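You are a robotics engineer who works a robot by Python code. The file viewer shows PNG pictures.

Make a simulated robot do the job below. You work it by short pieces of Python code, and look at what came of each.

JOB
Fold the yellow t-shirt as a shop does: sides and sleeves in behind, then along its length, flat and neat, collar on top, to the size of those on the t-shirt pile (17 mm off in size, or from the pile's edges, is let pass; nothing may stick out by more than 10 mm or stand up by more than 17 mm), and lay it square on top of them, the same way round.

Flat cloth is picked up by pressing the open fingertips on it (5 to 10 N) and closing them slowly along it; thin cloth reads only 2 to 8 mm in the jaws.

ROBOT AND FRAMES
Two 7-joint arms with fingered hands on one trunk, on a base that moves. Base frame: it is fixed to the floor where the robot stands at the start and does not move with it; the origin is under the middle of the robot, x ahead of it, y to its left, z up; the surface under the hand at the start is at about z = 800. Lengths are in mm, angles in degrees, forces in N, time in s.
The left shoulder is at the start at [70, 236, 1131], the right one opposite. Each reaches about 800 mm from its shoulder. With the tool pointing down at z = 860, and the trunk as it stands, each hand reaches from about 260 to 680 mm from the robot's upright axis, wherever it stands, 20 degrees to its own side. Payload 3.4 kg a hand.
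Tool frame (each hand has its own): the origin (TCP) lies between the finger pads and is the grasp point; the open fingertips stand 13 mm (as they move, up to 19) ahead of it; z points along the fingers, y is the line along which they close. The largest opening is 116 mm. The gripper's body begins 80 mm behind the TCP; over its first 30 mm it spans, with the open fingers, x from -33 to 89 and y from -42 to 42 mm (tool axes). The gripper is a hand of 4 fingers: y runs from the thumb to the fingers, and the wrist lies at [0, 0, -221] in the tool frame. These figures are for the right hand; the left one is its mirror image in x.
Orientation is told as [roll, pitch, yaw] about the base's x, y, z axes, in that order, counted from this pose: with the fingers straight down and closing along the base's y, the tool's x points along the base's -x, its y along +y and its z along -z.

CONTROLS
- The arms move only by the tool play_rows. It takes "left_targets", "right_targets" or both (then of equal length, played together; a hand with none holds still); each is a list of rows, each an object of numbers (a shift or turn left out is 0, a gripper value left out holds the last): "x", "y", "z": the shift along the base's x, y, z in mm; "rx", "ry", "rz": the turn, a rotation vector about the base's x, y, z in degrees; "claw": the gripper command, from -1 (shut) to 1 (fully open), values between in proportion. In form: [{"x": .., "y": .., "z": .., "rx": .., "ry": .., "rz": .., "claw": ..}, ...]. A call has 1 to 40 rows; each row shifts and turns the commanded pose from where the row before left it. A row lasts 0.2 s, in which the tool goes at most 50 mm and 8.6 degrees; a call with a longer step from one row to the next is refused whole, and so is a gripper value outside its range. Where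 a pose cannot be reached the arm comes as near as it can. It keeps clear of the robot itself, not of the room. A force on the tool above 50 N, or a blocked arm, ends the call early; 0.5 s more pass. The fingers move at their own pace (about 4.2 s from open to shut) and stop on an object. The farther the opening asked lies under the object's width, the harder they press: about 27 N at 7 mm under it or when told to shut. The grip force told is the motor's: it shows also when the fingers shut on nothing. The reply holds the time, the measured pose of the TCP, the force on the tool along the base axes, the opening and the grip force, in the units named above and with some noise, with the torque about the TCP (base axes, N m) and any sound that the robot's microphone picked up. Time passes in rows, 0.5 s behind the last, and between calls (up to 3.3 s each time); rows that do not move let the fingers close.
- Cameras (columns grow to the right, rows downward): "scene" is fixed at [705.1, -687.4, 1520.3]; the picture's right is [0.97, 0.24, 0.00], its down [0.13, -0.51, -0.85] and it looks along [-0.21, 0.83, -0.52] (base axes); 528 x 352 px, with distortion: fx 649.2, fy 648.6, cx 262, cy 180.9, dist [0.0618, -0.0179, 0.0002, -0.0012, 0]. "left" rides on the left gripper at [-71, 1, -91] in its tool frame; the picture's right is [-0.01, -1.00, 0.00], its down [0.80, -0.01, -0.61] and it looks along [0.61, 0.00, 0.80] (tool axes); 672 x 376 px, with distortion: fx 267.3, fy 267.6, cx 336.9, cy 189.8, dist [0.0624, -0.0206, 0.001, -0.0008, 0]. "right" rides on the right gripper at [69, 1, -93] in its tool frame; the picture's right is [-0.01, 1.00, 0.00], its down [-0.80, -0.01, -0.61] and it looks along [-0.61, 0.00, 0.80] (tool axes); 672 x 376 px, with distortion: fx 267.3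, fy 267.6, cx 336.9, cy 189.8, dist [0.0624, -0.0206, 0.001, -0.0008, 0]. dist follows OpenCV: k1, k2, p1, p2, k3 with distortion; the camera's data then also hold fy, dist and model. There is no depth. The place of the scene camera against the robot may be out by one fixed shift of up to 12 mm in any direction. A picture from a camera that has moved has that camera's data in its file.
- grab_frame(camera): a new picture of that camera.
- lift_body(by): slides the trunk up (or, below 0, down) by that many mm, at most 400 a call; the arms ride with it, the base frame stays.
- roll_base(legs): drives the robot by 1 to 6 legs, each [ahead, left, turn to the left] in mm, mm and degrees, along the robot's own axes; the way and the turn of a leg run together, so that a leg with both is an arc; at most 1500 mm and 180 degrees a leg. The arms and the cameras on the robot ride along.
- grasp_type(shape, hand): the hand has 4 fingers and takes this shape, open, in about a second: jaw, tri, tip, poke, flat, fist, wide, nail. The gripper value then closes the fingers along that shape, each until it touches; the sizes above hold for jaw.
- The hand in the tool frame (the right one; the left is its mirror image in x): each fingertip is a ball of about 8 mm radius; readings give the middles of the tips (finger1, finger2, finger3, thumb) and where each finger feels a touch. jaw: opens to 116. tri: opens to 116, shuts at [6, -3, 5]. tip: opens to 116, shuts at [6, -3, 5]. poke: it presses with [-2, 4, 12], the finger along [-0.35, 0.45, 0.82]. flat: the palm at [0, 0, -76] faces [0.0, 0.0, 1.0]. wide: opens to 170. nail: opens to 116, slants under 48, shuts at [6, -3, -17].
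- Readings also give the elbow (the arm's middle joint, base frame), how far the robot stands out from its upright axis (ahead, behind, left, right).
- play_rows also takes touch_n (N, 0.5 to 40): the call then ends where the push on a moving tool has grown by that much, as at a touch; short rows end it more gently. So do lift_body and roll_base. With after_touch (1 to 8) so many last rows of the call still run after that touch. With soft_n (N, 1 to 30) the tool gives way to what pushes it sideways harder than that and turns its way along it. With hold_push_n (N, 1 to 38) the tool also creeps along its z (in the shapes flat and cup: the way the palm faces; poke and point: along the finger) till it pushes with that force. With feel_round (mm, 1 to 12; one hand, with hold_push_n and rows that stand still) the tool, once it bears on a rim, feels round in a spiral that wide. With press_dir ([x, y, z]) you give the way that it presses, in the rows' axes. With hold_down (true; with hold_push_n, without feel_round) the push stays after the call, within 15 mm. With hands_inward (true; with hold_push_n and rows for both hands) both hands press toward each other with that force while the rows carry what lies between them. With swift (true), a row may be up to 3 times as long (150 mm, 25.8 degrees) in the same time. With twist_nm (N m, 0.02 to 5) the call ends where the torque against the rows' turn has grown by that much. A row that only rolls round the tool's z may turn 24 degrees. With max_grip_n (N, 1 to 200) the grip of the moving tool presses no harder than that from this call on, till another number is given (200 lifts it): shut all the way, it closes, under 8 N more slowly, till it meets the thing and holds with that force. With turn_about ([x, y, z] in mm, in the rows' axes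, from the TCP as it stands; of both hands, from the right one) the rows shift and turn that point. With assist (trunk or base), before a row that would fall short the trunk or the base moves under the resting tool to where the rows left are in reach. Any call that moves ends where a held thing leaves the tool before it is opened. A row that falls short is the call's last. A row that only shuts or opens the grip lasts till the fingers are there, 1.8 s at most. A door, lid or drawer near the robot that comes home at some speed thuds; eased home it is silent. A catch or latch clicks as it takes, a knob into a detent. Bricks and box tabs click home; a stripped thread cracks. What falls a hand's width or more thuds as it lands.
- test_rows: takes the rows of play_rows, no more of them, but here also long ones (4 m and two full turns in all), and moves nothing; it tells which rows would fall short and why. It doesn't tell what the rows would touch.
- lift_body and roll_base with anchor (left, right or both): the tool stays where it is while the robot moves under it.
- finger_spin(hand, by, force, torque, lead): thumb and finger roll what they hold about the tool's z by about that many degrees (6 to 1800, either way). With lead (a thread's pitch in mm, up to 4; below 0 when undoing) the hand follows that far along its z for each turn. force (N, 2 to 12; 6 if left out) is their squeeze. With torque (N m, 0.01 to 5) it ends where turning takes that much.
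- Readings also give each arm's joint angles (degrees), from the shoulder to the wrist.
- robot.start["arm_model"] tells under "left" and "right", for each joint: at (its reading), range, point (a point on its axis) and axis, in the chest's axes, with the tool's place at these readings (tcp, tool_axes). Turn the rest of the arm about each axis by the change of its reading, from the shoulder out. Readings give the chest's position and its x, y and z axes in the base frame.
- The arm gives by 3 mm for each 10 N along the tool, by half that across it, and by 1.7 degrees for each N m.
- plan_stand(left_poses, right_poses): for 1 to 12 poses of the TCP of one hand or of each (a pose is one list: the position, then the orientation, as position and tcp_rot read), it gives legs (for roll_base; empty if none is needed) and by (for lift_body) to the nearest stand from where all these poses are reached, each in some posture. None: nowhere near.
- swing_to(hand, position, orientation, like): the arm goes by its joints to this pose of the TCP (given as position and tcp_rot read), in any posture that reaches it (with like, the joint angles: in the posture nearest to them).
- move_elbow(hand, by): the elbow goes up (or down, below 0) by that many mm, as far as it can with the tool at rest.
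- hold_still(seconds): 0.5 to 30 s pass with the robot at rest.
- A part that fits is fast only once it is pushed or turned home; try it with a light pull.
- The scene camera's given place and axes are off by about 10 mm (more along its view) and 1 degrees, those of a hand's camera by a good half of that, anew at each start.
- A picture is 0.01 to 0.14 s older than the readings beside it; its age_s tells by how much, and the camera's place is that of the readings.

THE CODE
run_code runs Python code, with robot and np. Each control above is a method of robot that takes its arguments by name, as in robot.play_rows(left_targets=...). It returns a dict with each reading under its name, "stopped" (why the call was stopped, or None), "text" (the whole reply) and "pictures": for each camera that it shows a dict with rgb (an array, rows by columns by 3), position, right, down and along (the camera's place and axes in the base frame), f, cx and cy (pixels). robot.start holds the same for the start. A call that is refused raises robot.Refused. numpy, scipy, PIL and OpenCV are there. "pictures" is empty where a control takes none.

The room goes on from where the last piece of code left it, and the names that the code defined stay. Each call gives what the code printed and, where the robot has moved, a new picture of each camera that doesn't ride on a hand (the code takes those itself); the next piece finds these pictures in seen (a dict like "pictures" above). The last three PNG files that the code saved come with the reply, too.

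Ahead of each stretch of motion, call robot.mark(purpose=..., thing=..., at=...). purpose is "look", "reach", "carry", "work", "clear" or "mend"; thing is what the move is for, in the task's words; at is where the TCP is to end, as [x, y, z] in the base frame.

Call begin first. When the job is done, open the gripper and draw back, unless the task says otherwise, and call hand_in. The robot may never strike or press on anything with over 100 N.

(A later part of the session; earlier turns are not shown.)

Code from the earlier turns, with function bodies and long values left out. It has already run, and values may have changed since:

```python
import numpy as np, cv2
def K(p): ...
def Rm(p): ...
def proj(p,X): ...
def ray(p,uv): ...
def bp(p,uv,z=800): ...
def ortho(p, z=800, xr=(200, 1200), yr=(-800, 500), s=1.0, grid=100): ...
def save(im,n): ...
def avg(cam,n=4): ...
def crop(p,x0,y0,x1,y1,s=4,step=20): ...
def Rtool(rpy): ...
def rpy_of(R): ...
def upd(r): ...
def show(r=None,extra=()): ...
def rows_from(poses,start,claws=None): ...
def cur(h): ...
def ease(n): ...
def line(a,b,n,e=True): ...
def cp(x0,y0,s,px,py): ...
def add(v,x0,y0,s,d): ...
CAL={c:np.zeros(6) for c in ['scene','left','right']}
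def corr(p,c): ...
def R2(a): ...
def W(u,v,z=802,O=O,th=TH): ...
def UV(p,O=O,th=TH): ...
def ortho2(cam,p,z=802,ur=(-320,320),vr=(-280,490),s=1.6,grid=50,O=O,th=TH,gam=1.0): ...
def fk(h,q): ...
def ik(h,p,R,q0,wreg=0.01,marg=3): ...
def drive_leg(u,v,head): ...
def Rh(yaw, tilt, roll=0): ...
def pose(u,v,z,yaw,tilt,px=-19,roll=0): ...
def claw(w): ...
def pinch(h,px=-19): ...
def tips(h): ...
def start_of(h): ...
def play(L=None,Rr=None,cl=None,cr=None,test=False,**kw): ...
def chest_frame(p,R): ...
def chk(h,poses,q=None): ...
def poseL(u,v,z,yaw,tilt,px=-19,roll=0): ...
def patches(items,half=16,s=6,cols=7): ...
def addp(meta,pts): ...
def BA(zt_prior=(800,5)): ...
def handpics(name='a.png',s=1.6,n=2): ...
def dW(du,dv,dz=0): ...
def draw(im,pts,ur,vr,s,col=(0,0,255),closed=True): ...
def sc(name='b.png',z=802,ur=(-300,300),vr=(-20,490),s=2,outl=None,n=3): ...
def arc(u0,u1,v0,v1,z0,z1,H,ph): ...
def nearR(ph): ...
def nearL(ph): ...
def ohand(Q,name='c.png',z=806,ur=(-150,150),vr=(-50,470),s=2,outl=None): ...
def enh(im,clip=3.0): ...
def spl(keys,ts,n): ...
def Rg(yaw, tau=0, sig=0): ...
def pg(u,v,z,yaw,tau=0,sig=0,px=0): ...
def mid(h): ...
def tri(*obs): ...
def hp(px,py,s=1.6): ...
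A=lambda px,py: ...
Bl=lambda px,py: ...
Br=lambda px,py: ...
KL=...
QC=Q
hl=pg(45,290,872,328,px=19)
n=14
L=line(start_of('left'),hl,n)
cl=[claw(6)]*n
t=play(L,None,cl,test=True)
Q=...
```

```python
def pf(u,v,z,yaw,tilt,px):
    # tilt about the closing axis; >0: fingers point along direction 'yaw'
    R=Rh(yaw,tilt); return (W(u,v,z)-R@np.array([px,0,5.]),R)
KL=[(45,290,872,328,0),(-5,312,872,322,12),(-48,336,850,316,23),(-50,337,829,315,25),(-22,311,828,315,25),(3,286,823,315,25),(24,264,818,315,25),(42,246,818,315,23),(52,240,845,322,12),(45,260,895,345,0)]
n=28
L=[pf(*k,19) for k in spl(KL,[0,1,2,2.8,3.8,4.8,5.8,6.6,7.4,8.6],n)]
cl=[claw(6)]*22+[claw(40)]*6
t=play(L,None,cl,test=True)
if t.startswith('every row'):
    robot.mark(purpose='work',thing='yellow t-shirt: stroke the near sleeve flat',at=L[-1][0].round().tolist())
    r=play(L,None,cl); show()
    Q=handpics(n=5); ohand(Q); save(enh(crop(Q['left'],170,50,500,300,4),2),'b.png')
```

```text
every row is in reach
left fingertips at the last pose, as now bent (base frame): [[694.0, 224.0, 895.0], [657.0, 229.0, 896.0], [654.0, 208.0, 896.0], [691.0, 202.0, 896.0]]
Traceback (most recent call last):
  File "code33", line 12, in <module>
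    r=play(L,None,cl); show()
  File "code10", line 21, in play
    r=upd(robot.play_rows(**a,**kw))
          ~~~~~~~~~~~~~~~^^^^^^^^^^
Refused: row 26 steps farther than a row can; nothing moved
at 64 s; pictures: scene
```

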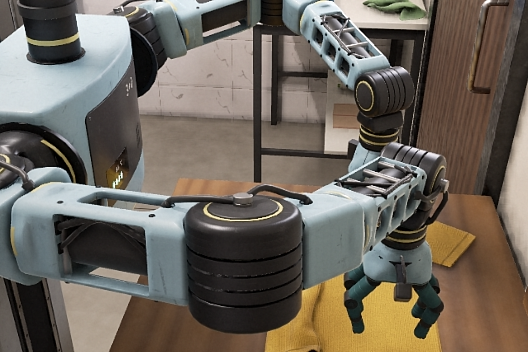

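```python
n=30
KL[-1]=(40,270,895,335,0)
L=[pf(*k,19) for k in spl(KL,[0,1,2,2.8,3.8,4.8,5.8,6.6,7.5,9.0],n)]
cl=[claw(6)]*24+[claw(40)]*6
r=play(L,None,cl); show()
Q=handpics(n=5); ohand(Q); save(enh(crop(Q['left'],170,50,500,300,4),2),'b.png')
```

```text
t 70.2 stopped None base [223.3, 4.6, 7.7] chest [228.4, 7.1, 1130.7]
  left [667.5, 221.2, 899.6] [-0.1, -0.3, -17.1] F [-0.6, -0.2, -0.1] w 39.8 g 0.1 q [105.7, 41.2, -110.3, 103.8, 99.1, -77.5, 124.7]
  right [717.0, -6.1, 884.7] [0.1, 0.0, 98.0] F [-0.7, 0.2, -0.4] w 62.7 g 0.2 q [101.1, 26.0, -107.9, 92.1, 99.7, -76.8, -116.8]
at 70 s; pictures: scene, a.png, c.png, b.png
```

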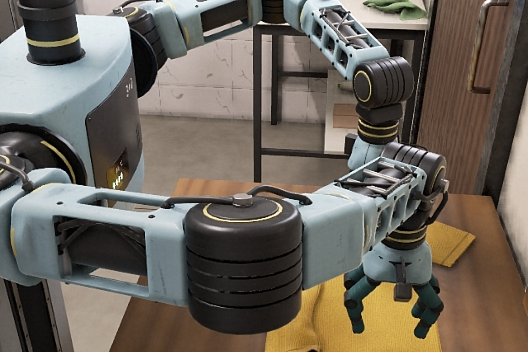

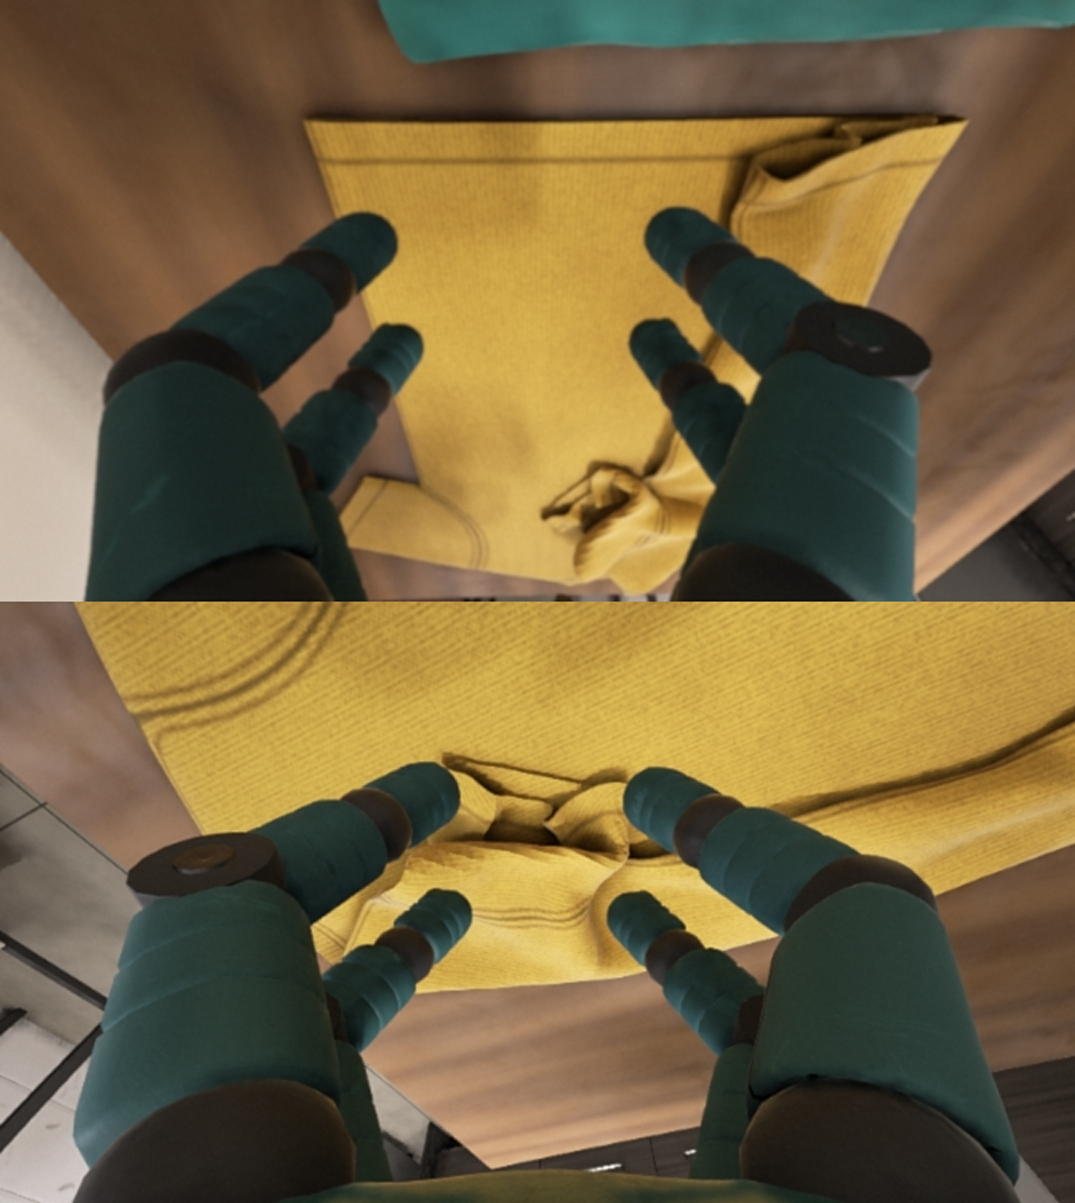

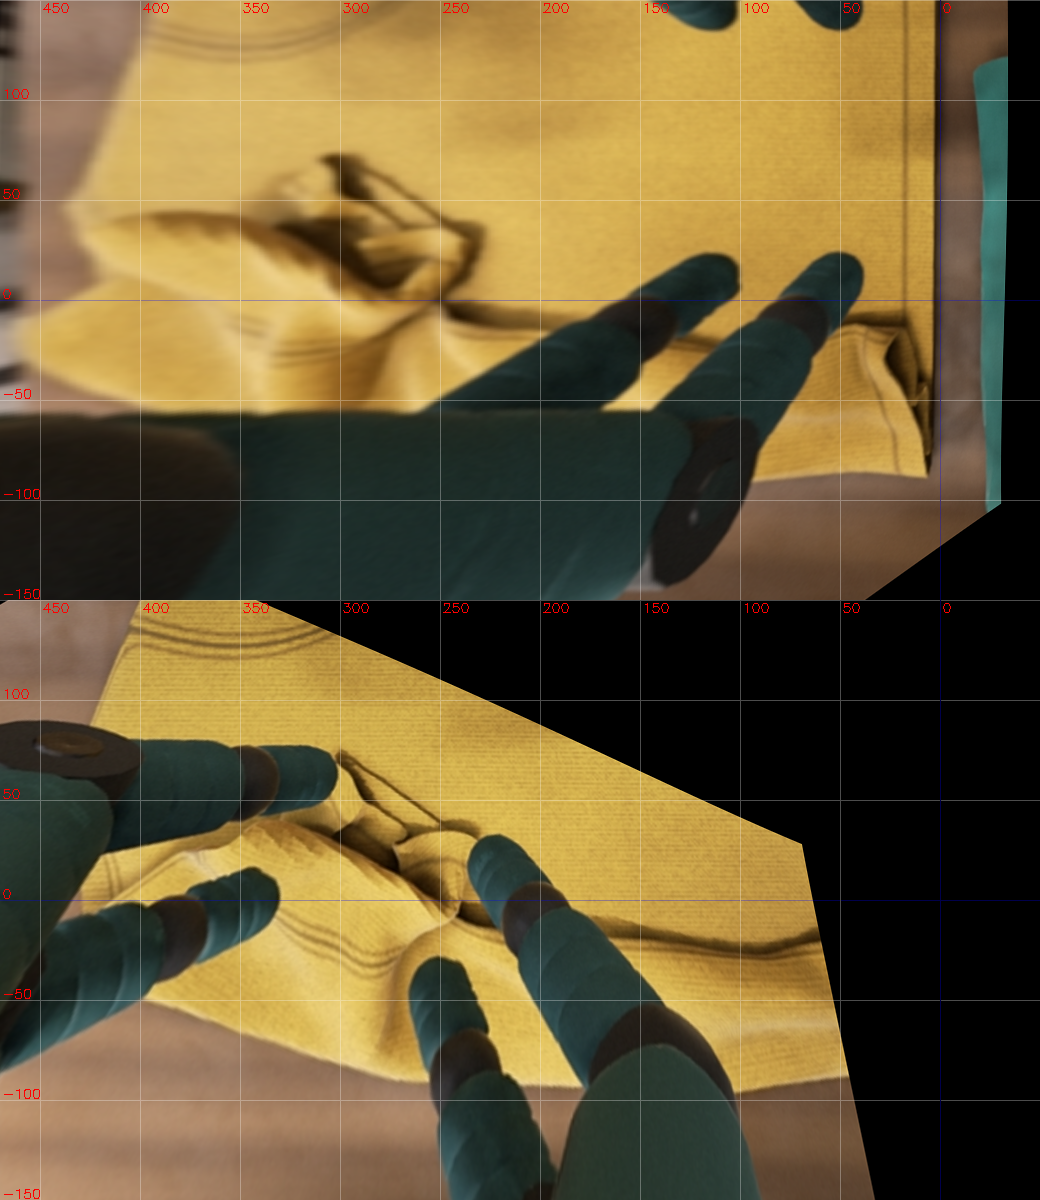

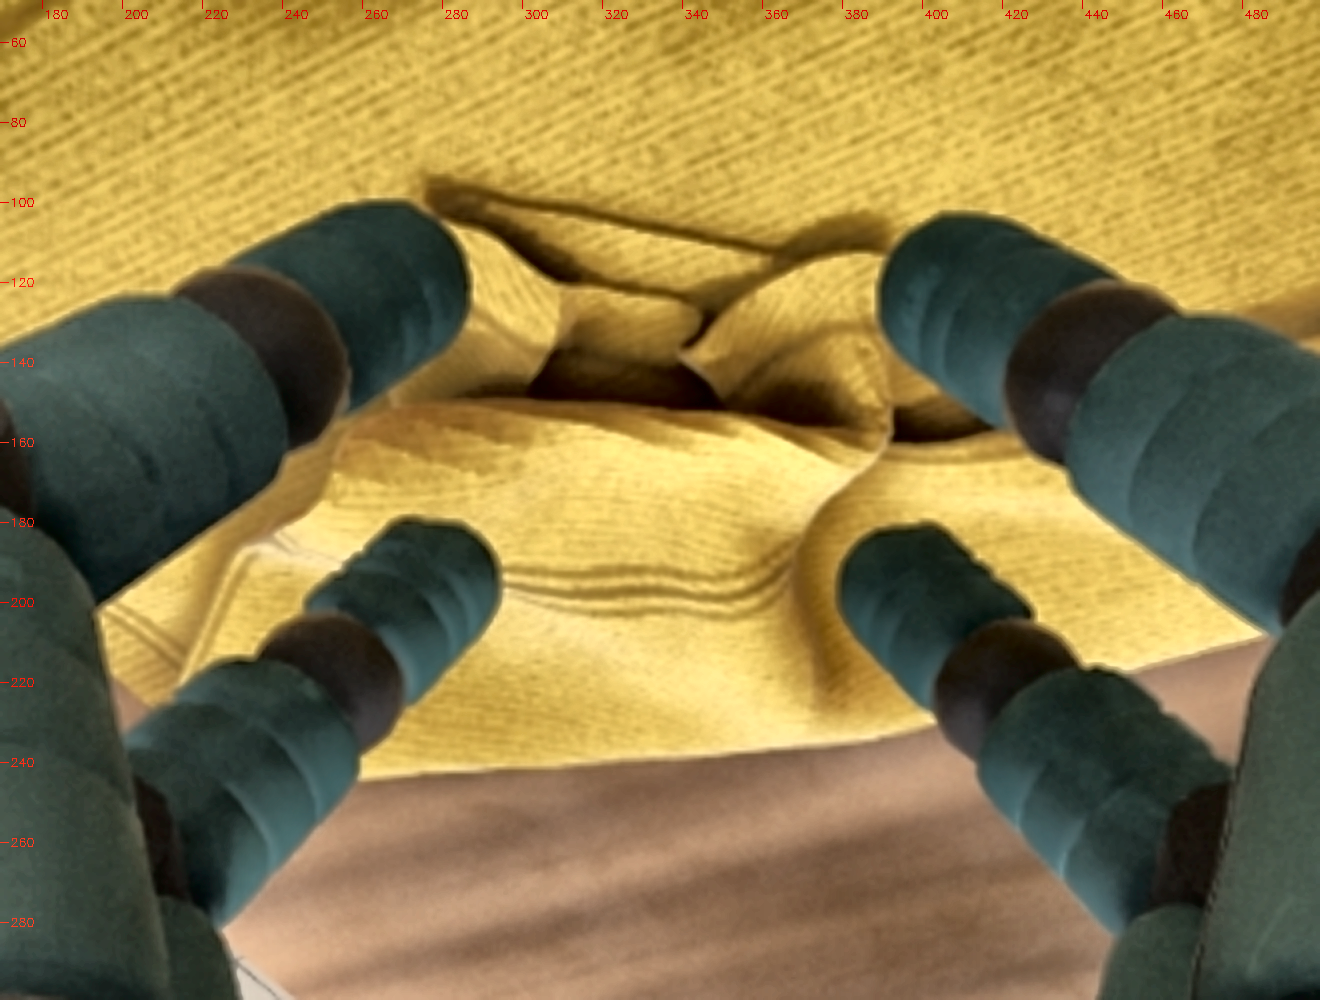

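```python
QD={'left':avg('left',8),'right':avg('right',8)}
save(enh(crop(QD['left'],250,80,410,220,8,10),3),'a.png')
save(enh(crop(QD['right'],320,270,460,376,9,10),3),'b.png')
save(enh(crop(QC['left'],190,20,450,230,5,10),3),'c.png')
print(UV(corr(QD['left'],CAL['left'])['position']))
```

```text
[113.44526975 237.73261546 994.83130767]
at 70 s; pictures: a.png, b.png, c.png
```

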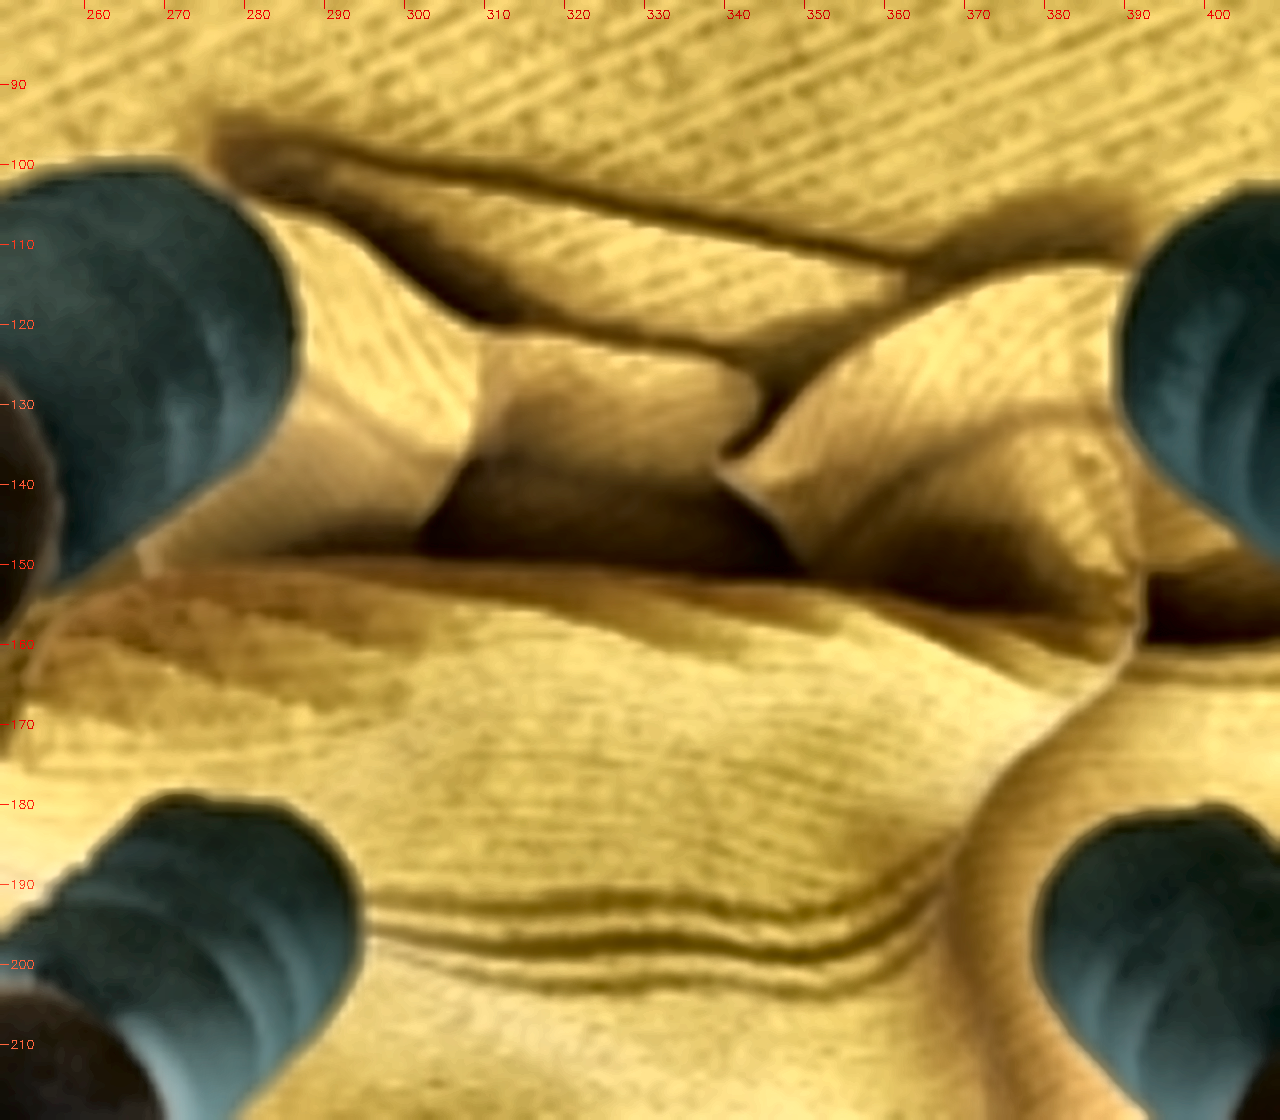

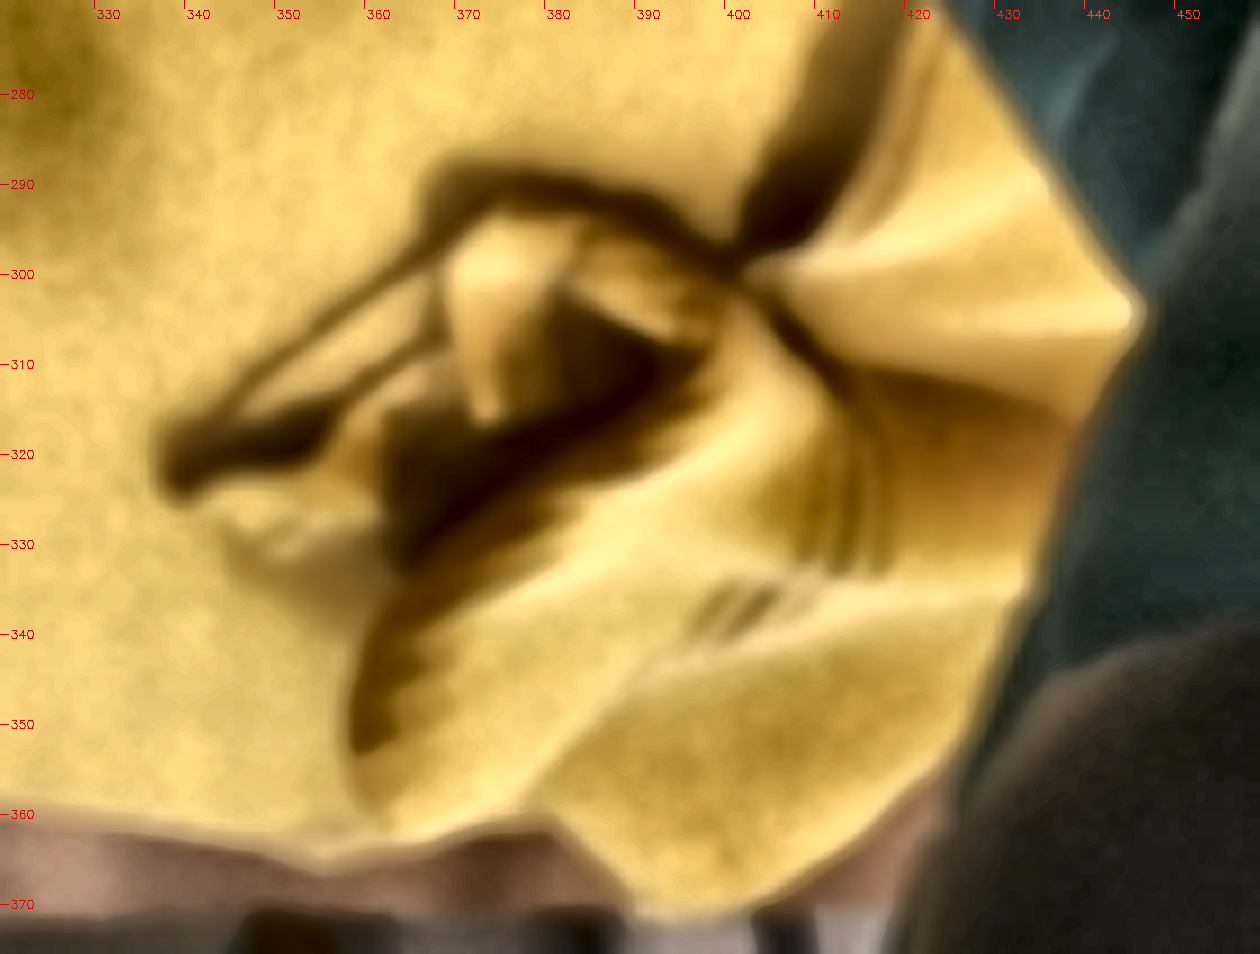

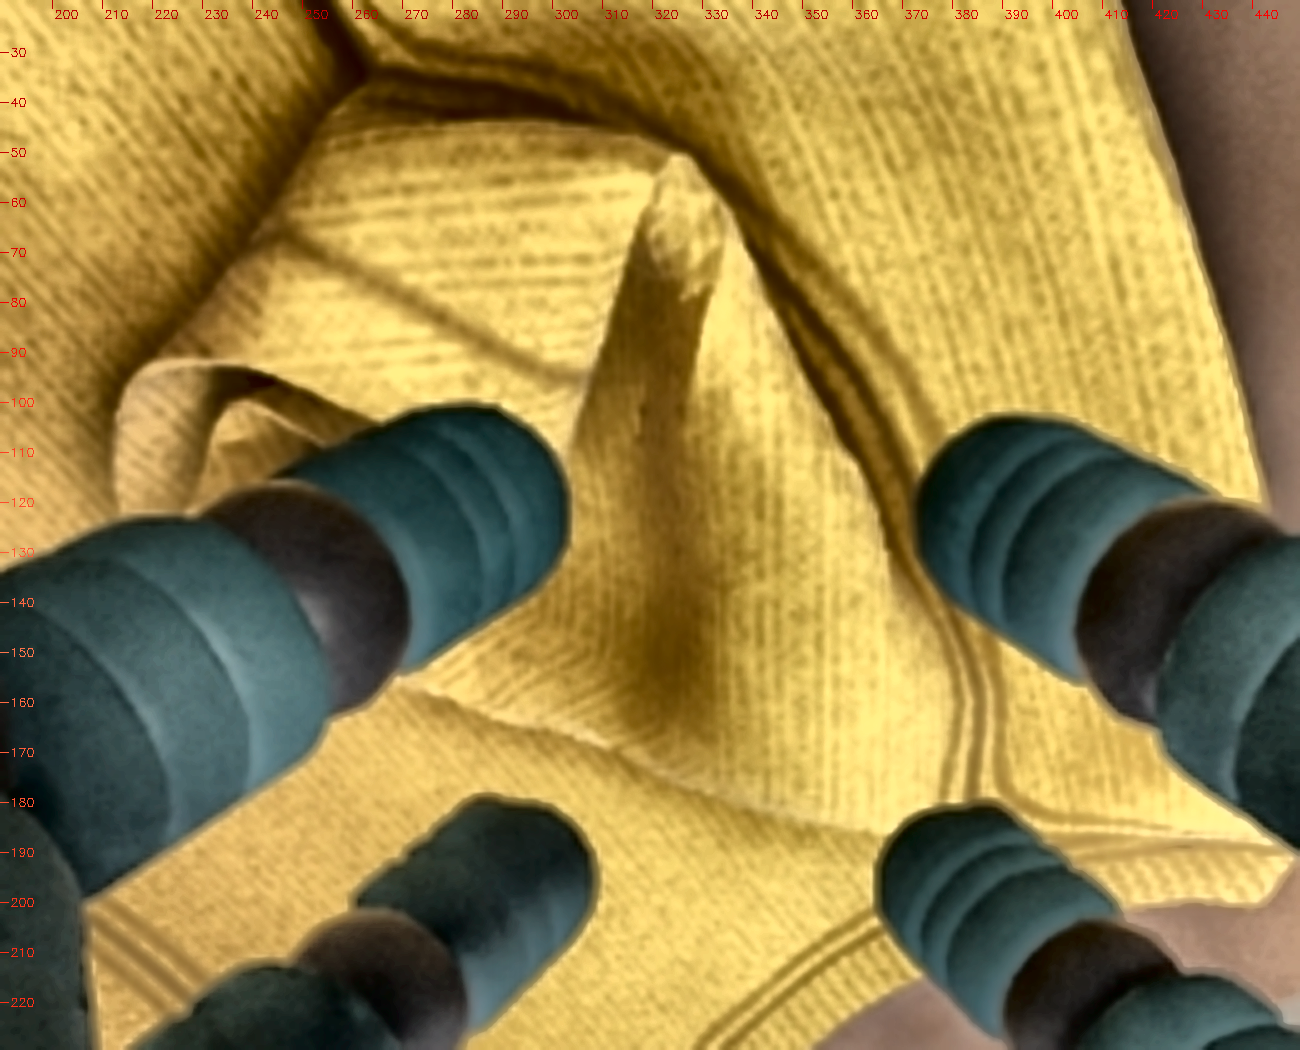

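```python
g=pf(55,303,813.5,325,15,19)
KL=[(40,270,895,335,0),(56,293,855,329,9),(57,302,828,325,15),(55,303,813.5,325,15)]
n=10
L=[pf(*k,19) for k in spl(KL,[0,1,2,3],n)]
cl=[claw(32)]*n
robot.mark(purpose='mend',thing='yellow t-shirt: grip the near cuff at its top seam',at=g[0].round().tolist())
r=play(L,None,cl); show(); print(tips('left').round(1))
Q=handpics(n=3); save(enh(crop(Q['left'],200,90,480,300,4),2),'b.png')
```

```text
t 72.5 stopped None base [223.3, 4.6, 7.7] chest [228.2, 7.3, 1130.0]
  left [674.8, 254.3, 823.3] [-0.1, -15.4, -27.3] F [0.5, 0.1, 0.9] w 32.1 g 0.1 q [98.5, 54.2, -116.6, 112.2, 80.0, -55.8, 115.6]
  right [716.9, -5.8, 884.7] [0.1, 0.0, 98.0] F [-0.3, 0.2, -0.4] w 62.7 g 0.0 q [101.2, 26.0, -107.9, 92.0, 99.8, -76.9, -116.9]
[[ 98.8 301.7 824.1]
 [ 69.2 321.9 813.9]
 [ 42.2 283.9 813.2]
 [ 71.3 263.  823.8]]
at 73 s; pictures: scene, a.png, b.png
```

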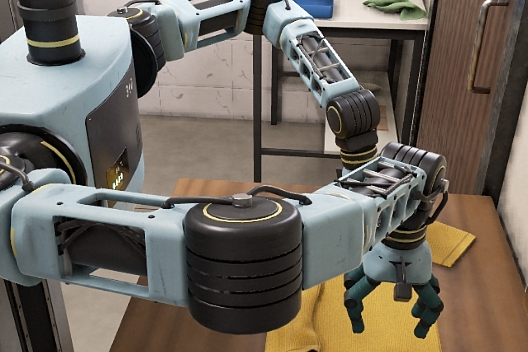

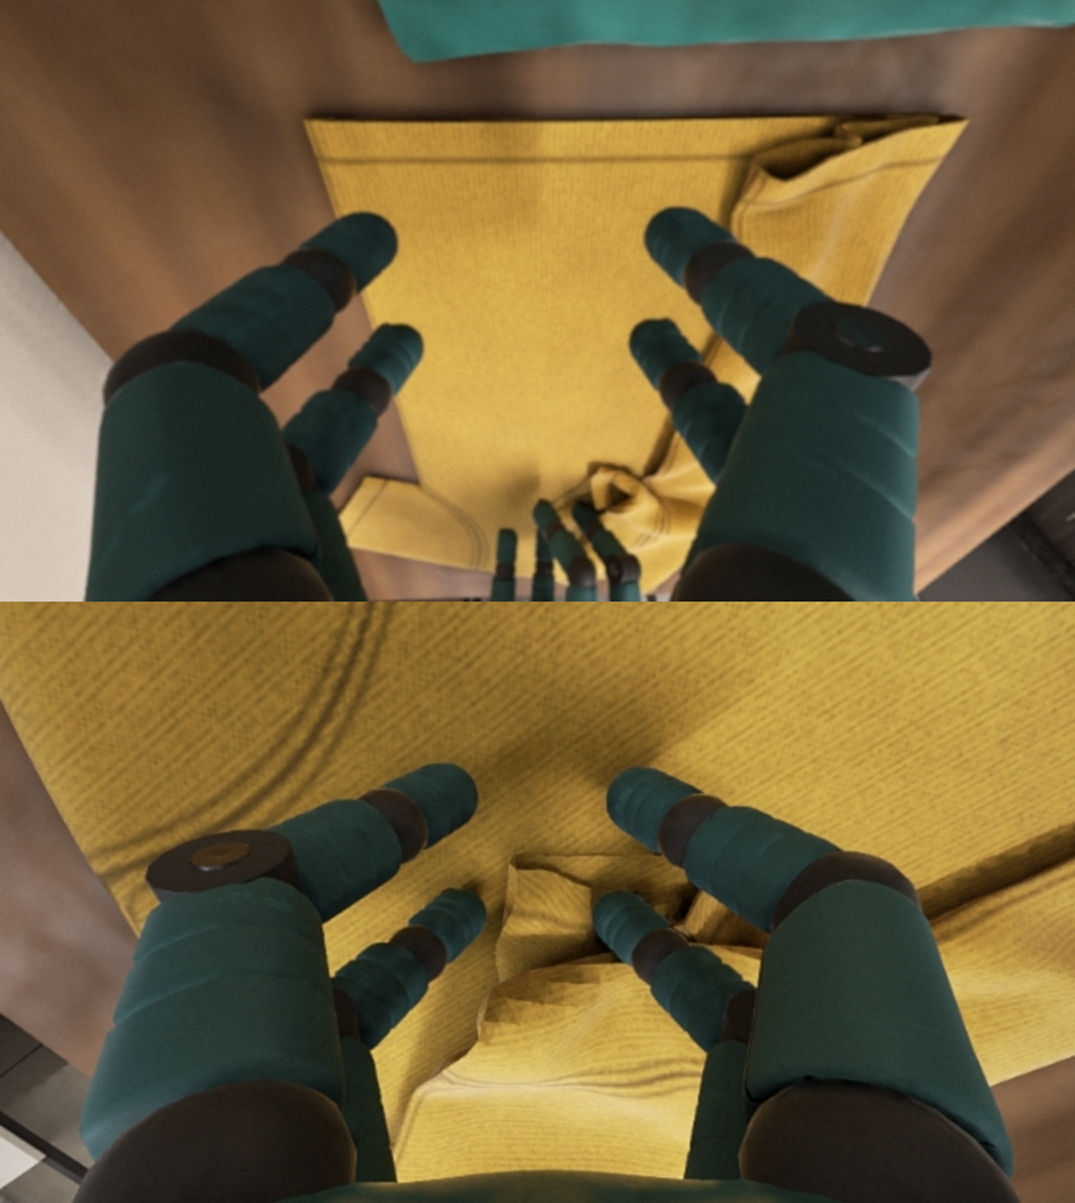

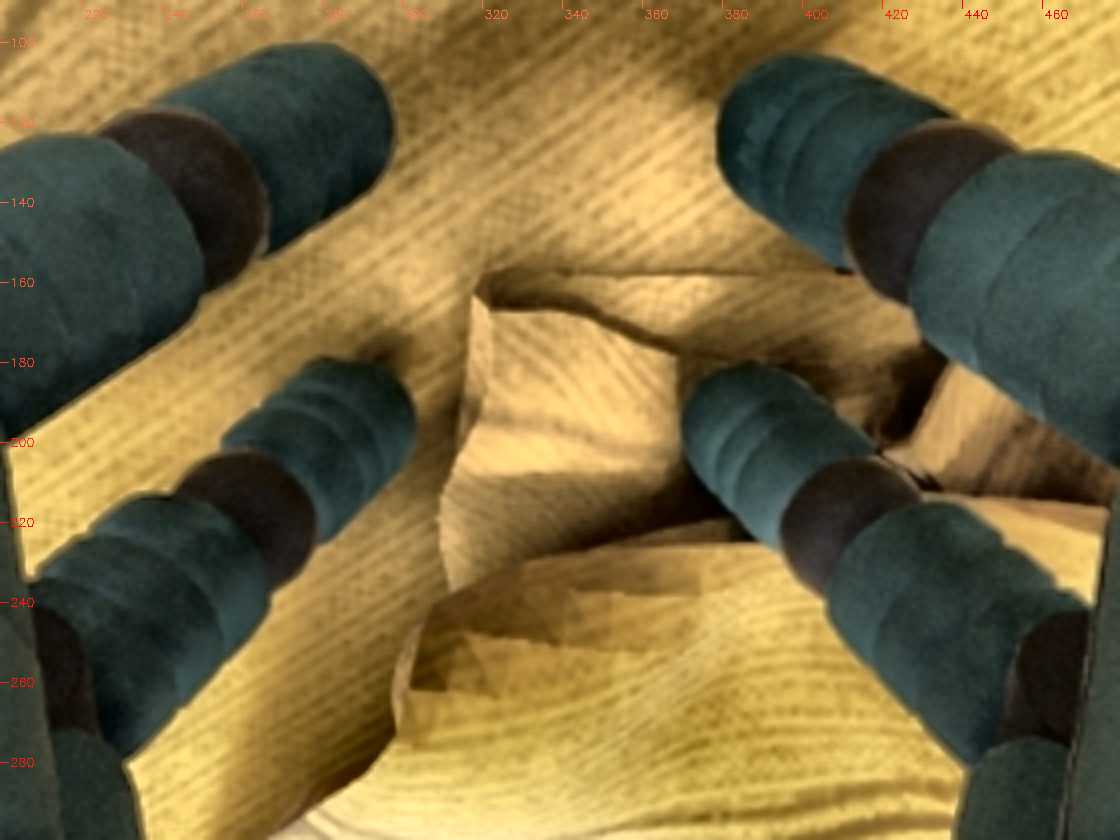

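```python
r=play([g]*7,None,[claw(w) for w in [26,20,14,8,0,0,0]]); show(); print(tips('left').round(1))
Q=handpics(n=2)
```

```text
t 75.9 stopped None base [223.3, 4.6, 7.7] chest [228.2, 7.3, 1130.0]
  left [674.8, 254.3, 823.2] [-0.1, -15.4, -27.3] F [0.3, 0.1, 0.6] w 0.0 g 27.5 q [98.5, 54.2, -116.6, 112.2, 80.0, -55.7, 115.6]
  right [716.9, -5.8, 884.7] [0.1, 0.0, 98.0] F [-0.3, 0.3, -0.3] w 62.7 g 0.0 q [101.2, 26.0, -107.9, 92.0, 99.8, -76.9, -116.9]
[[ 89.6 287.2 822.9]
 [ 59.8 310.4 815.2]
 [ 52.1 297.9 815.5]
 [ 83.1 280.7 824.2]]
at 77 s; pictures: scene, a.png
```

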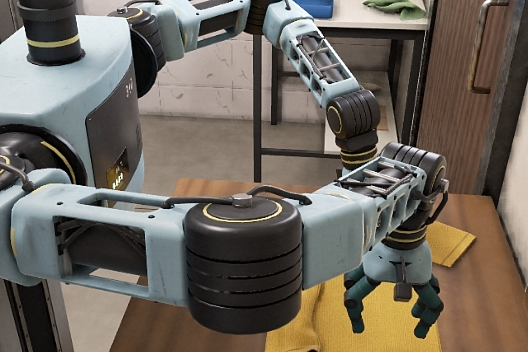

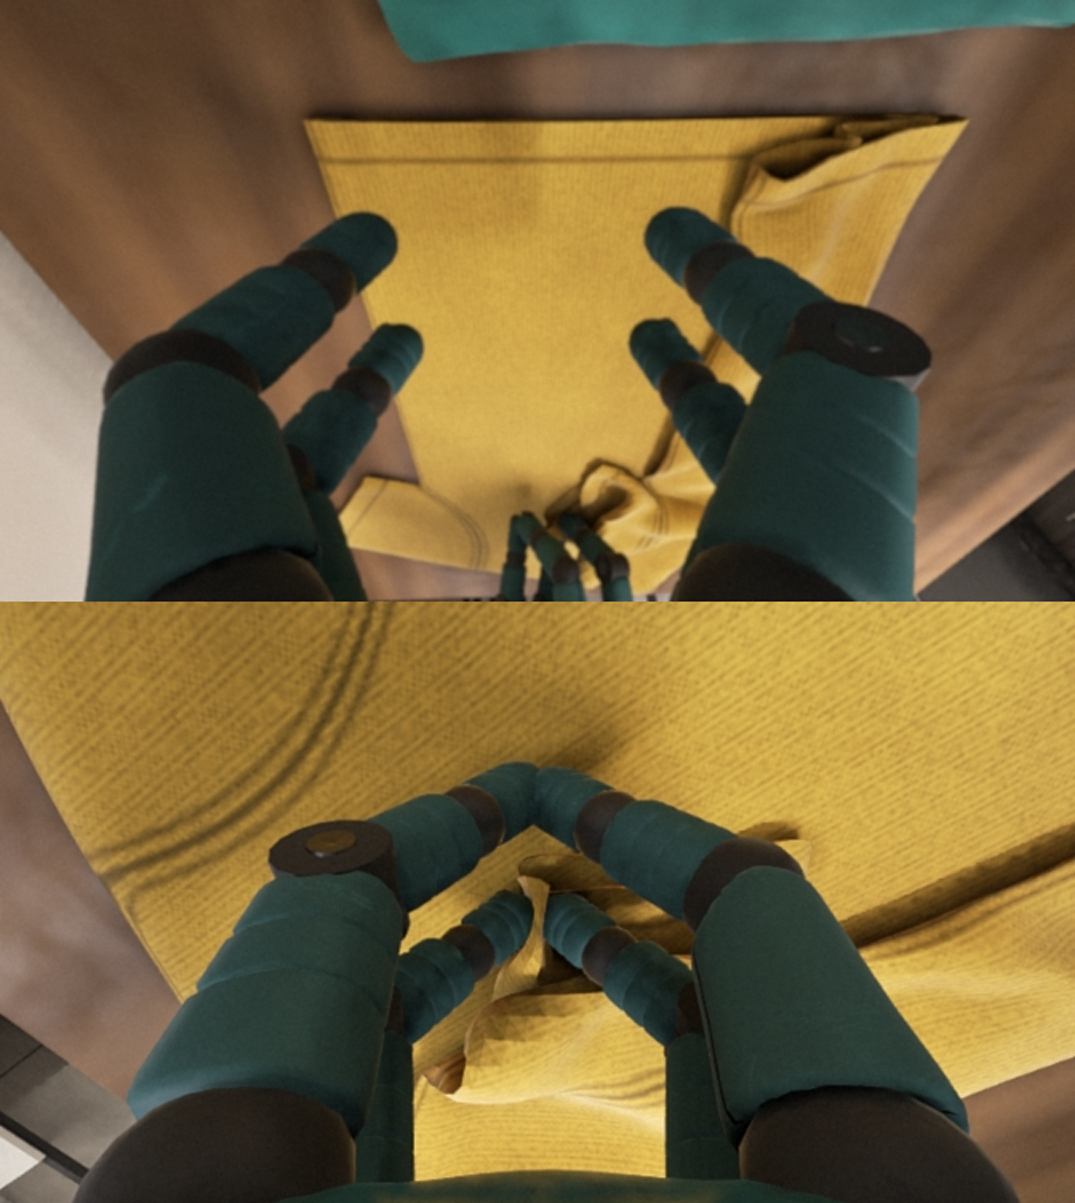

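```python
KL=[(55,303,813.5,325,15),(50,301,850,325,15),(25,299,900,327,13),(-20,298,940,330,9),(-72,302,962,335,3)]
n=14
L=[pf(*k,19) for k in spl(KL,[0,1,2,3,4],n)]
t=play(L,test=True)
if t.startswith('every row'):
    robot.mark(purpose='mend',thing='yellow t-shirt: lift the near sleeve to lay it anew',at=L[-1][0].round().tolist())
    r=play(L); show()
    Q=handpics(n=3); S1=sc(); ohand(Q)
```

```text
every row is in reach
left fingertips at the last pose, as now bent (base frame): [[572.0, 238.0, 963.0], [536.0, 251.0, 963.0], [531.0, 237.0, 964.0], [568.0, 230.0, 965.0]]
t 83.7 stopped None base [223.3, 4.6, 7.7] chest [227.9, 7.3, 1131.0]
  left [551.5, 238.0, 967.8] [0.0, -3.2, -17.1] F [0.5, 0.6, -0.7] w 0.0 g 26.5 q [119.1, 61.9, -107.4, 133.8, 103.1, -84.8, 134.7]
  right [717.0, -5.8, 884.6] [0.1, 0.0, 98.0] F [-0.1, 0.3, 0.0] w 62.7 g 0.0 q [101.1, 25.9, -107.9, 91.9, 99.7, -76.8, -116.9]
at 86 s; pictures: scene, a.png, b.png, c.png
```

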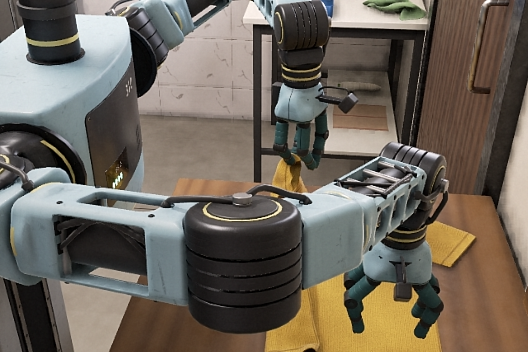

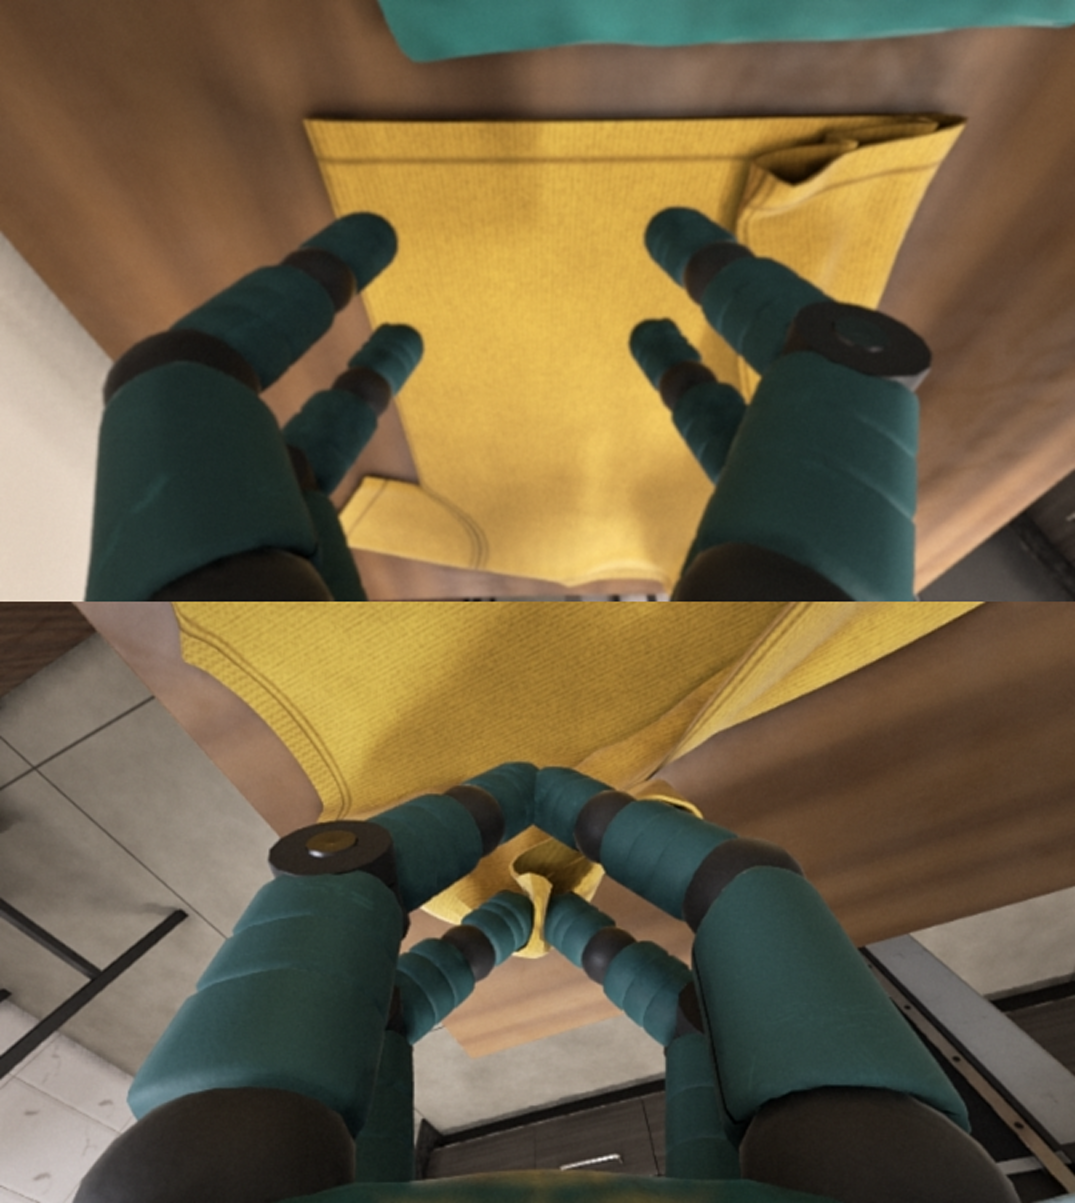

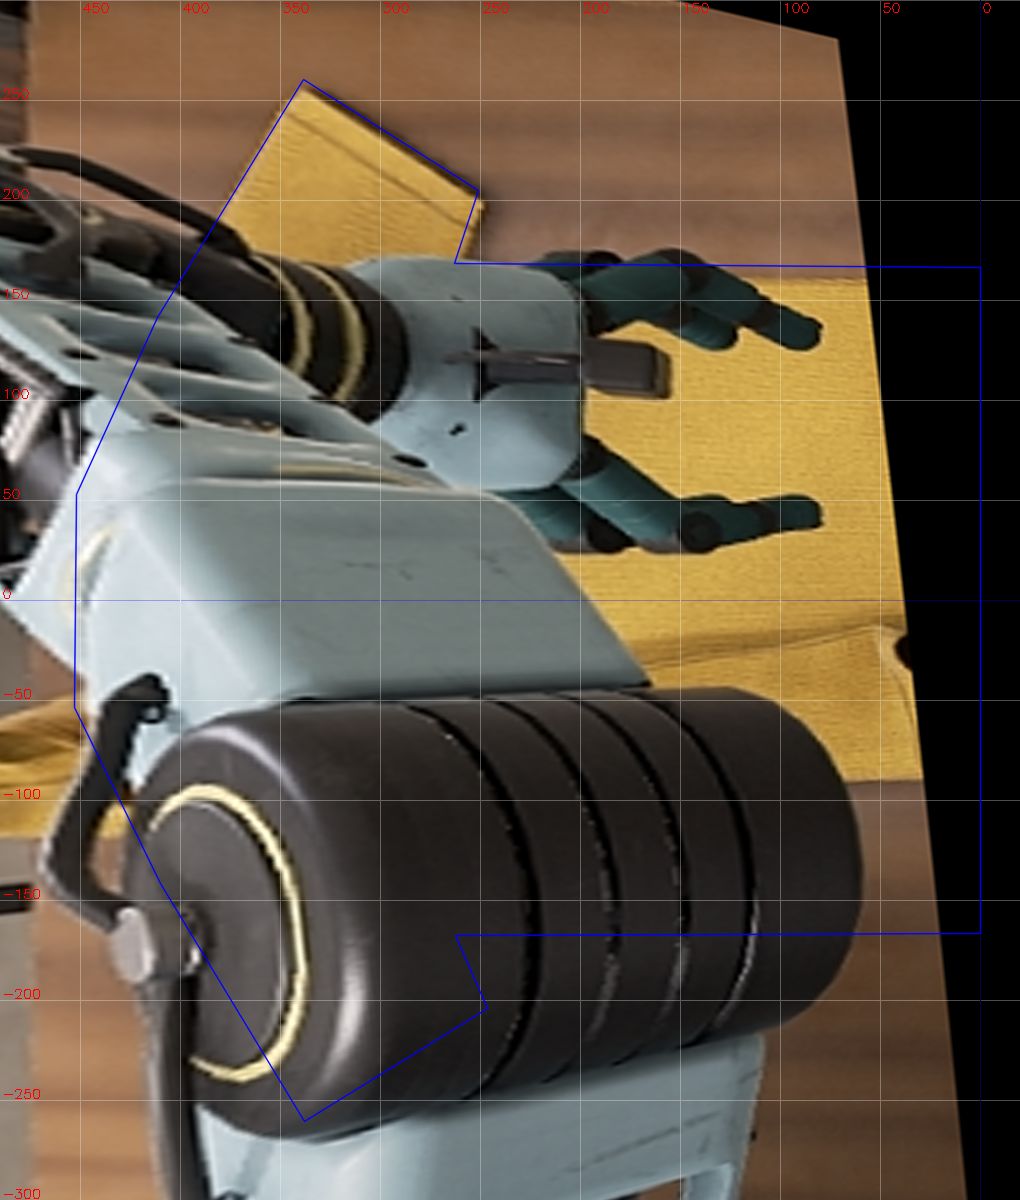

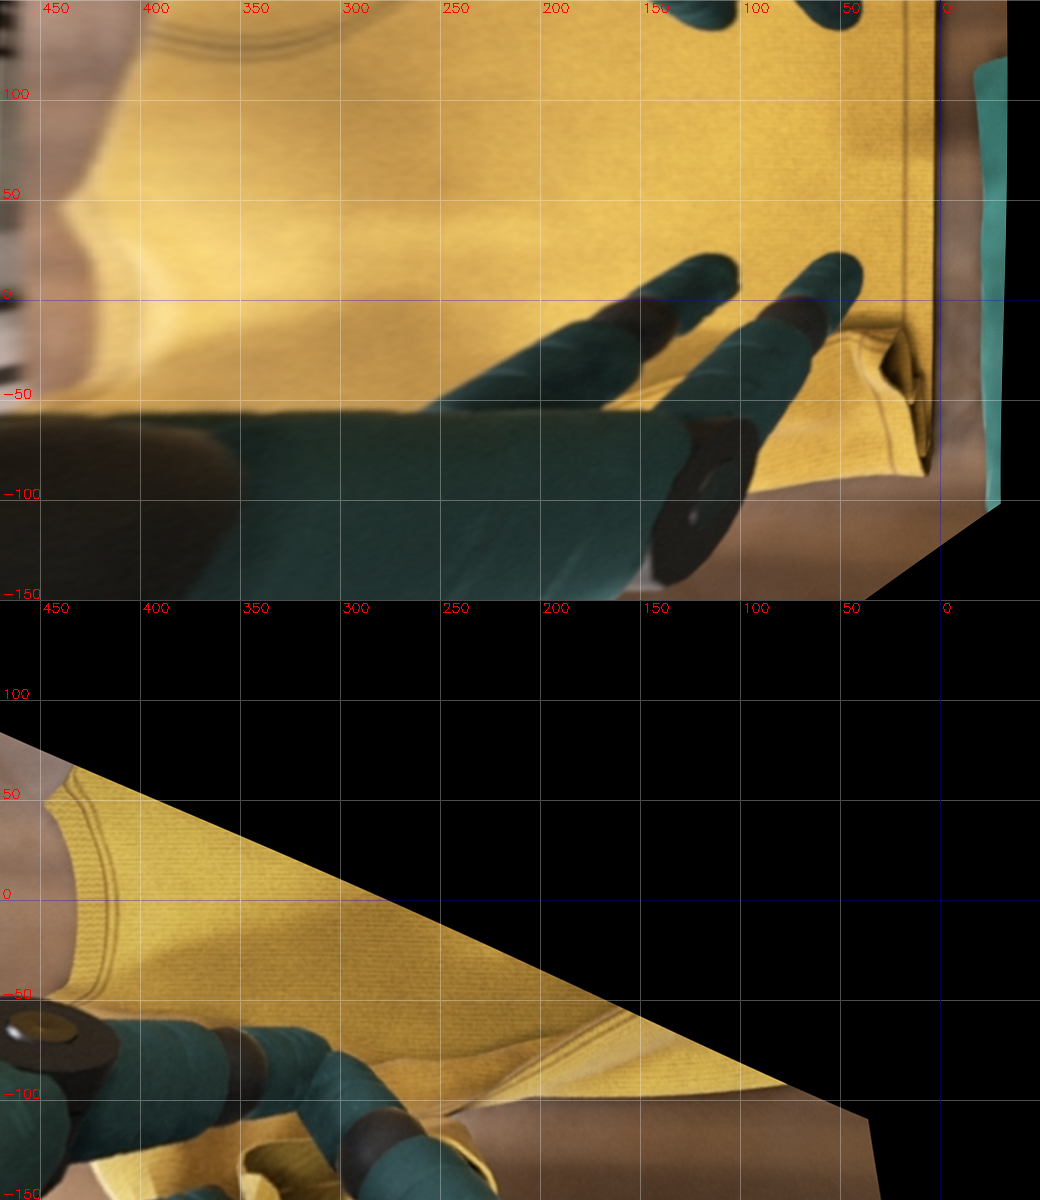

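```python
KL=[(-72,302,962,335,3),(-100,313,957,337,-3),(-130,332,938,338,-9),(-152,350,910,338,-13)]
n=9
L=[pf(*k,19) for k in spl(KL,[0,1,2,3],n)]
t=play(L,test=True)
if t.startswith('every row'):
    r=play(L); show()
    Q=handpics(n=3); ohand(Q,ur=(-200,100),z=803); save(enh(crop(avg('scene',4),200,110,400,300,5),2),'b.png')
```

```text
every row is in reach
left fingertips at the last pose, as now bent (base frame): [[485.0, 277.0, 901.0], [450.0, 288.0, 911.0], [447.0, 273.0, 912.0], [482.0, 268.0, 903.0]]
t 91.7 stopped None base [223.3, 4.6, 7.7] chest [227.7, 7.4, 1131.0]
  left [466.9, 275.4, 910.5] [0.0, 13.0, -14.4] F [0.3, 0.5, -0.2] w 0.0 g 26.8 q [112.7, 70.2, -114.2, 140.6, 101.9, -91.5, 136.1]
  right [717.0, -5.8, 884.7] [0.1, 0.0, 97.9] F [-0.3, 0.2, -0.1] w 62.7 g 0.0 q [101.0, 25.9, -107.9, 91.9, 99.7, -76.8, -116.9]
at 95 s; pictures: scene, a.png, c.png, b.png
```

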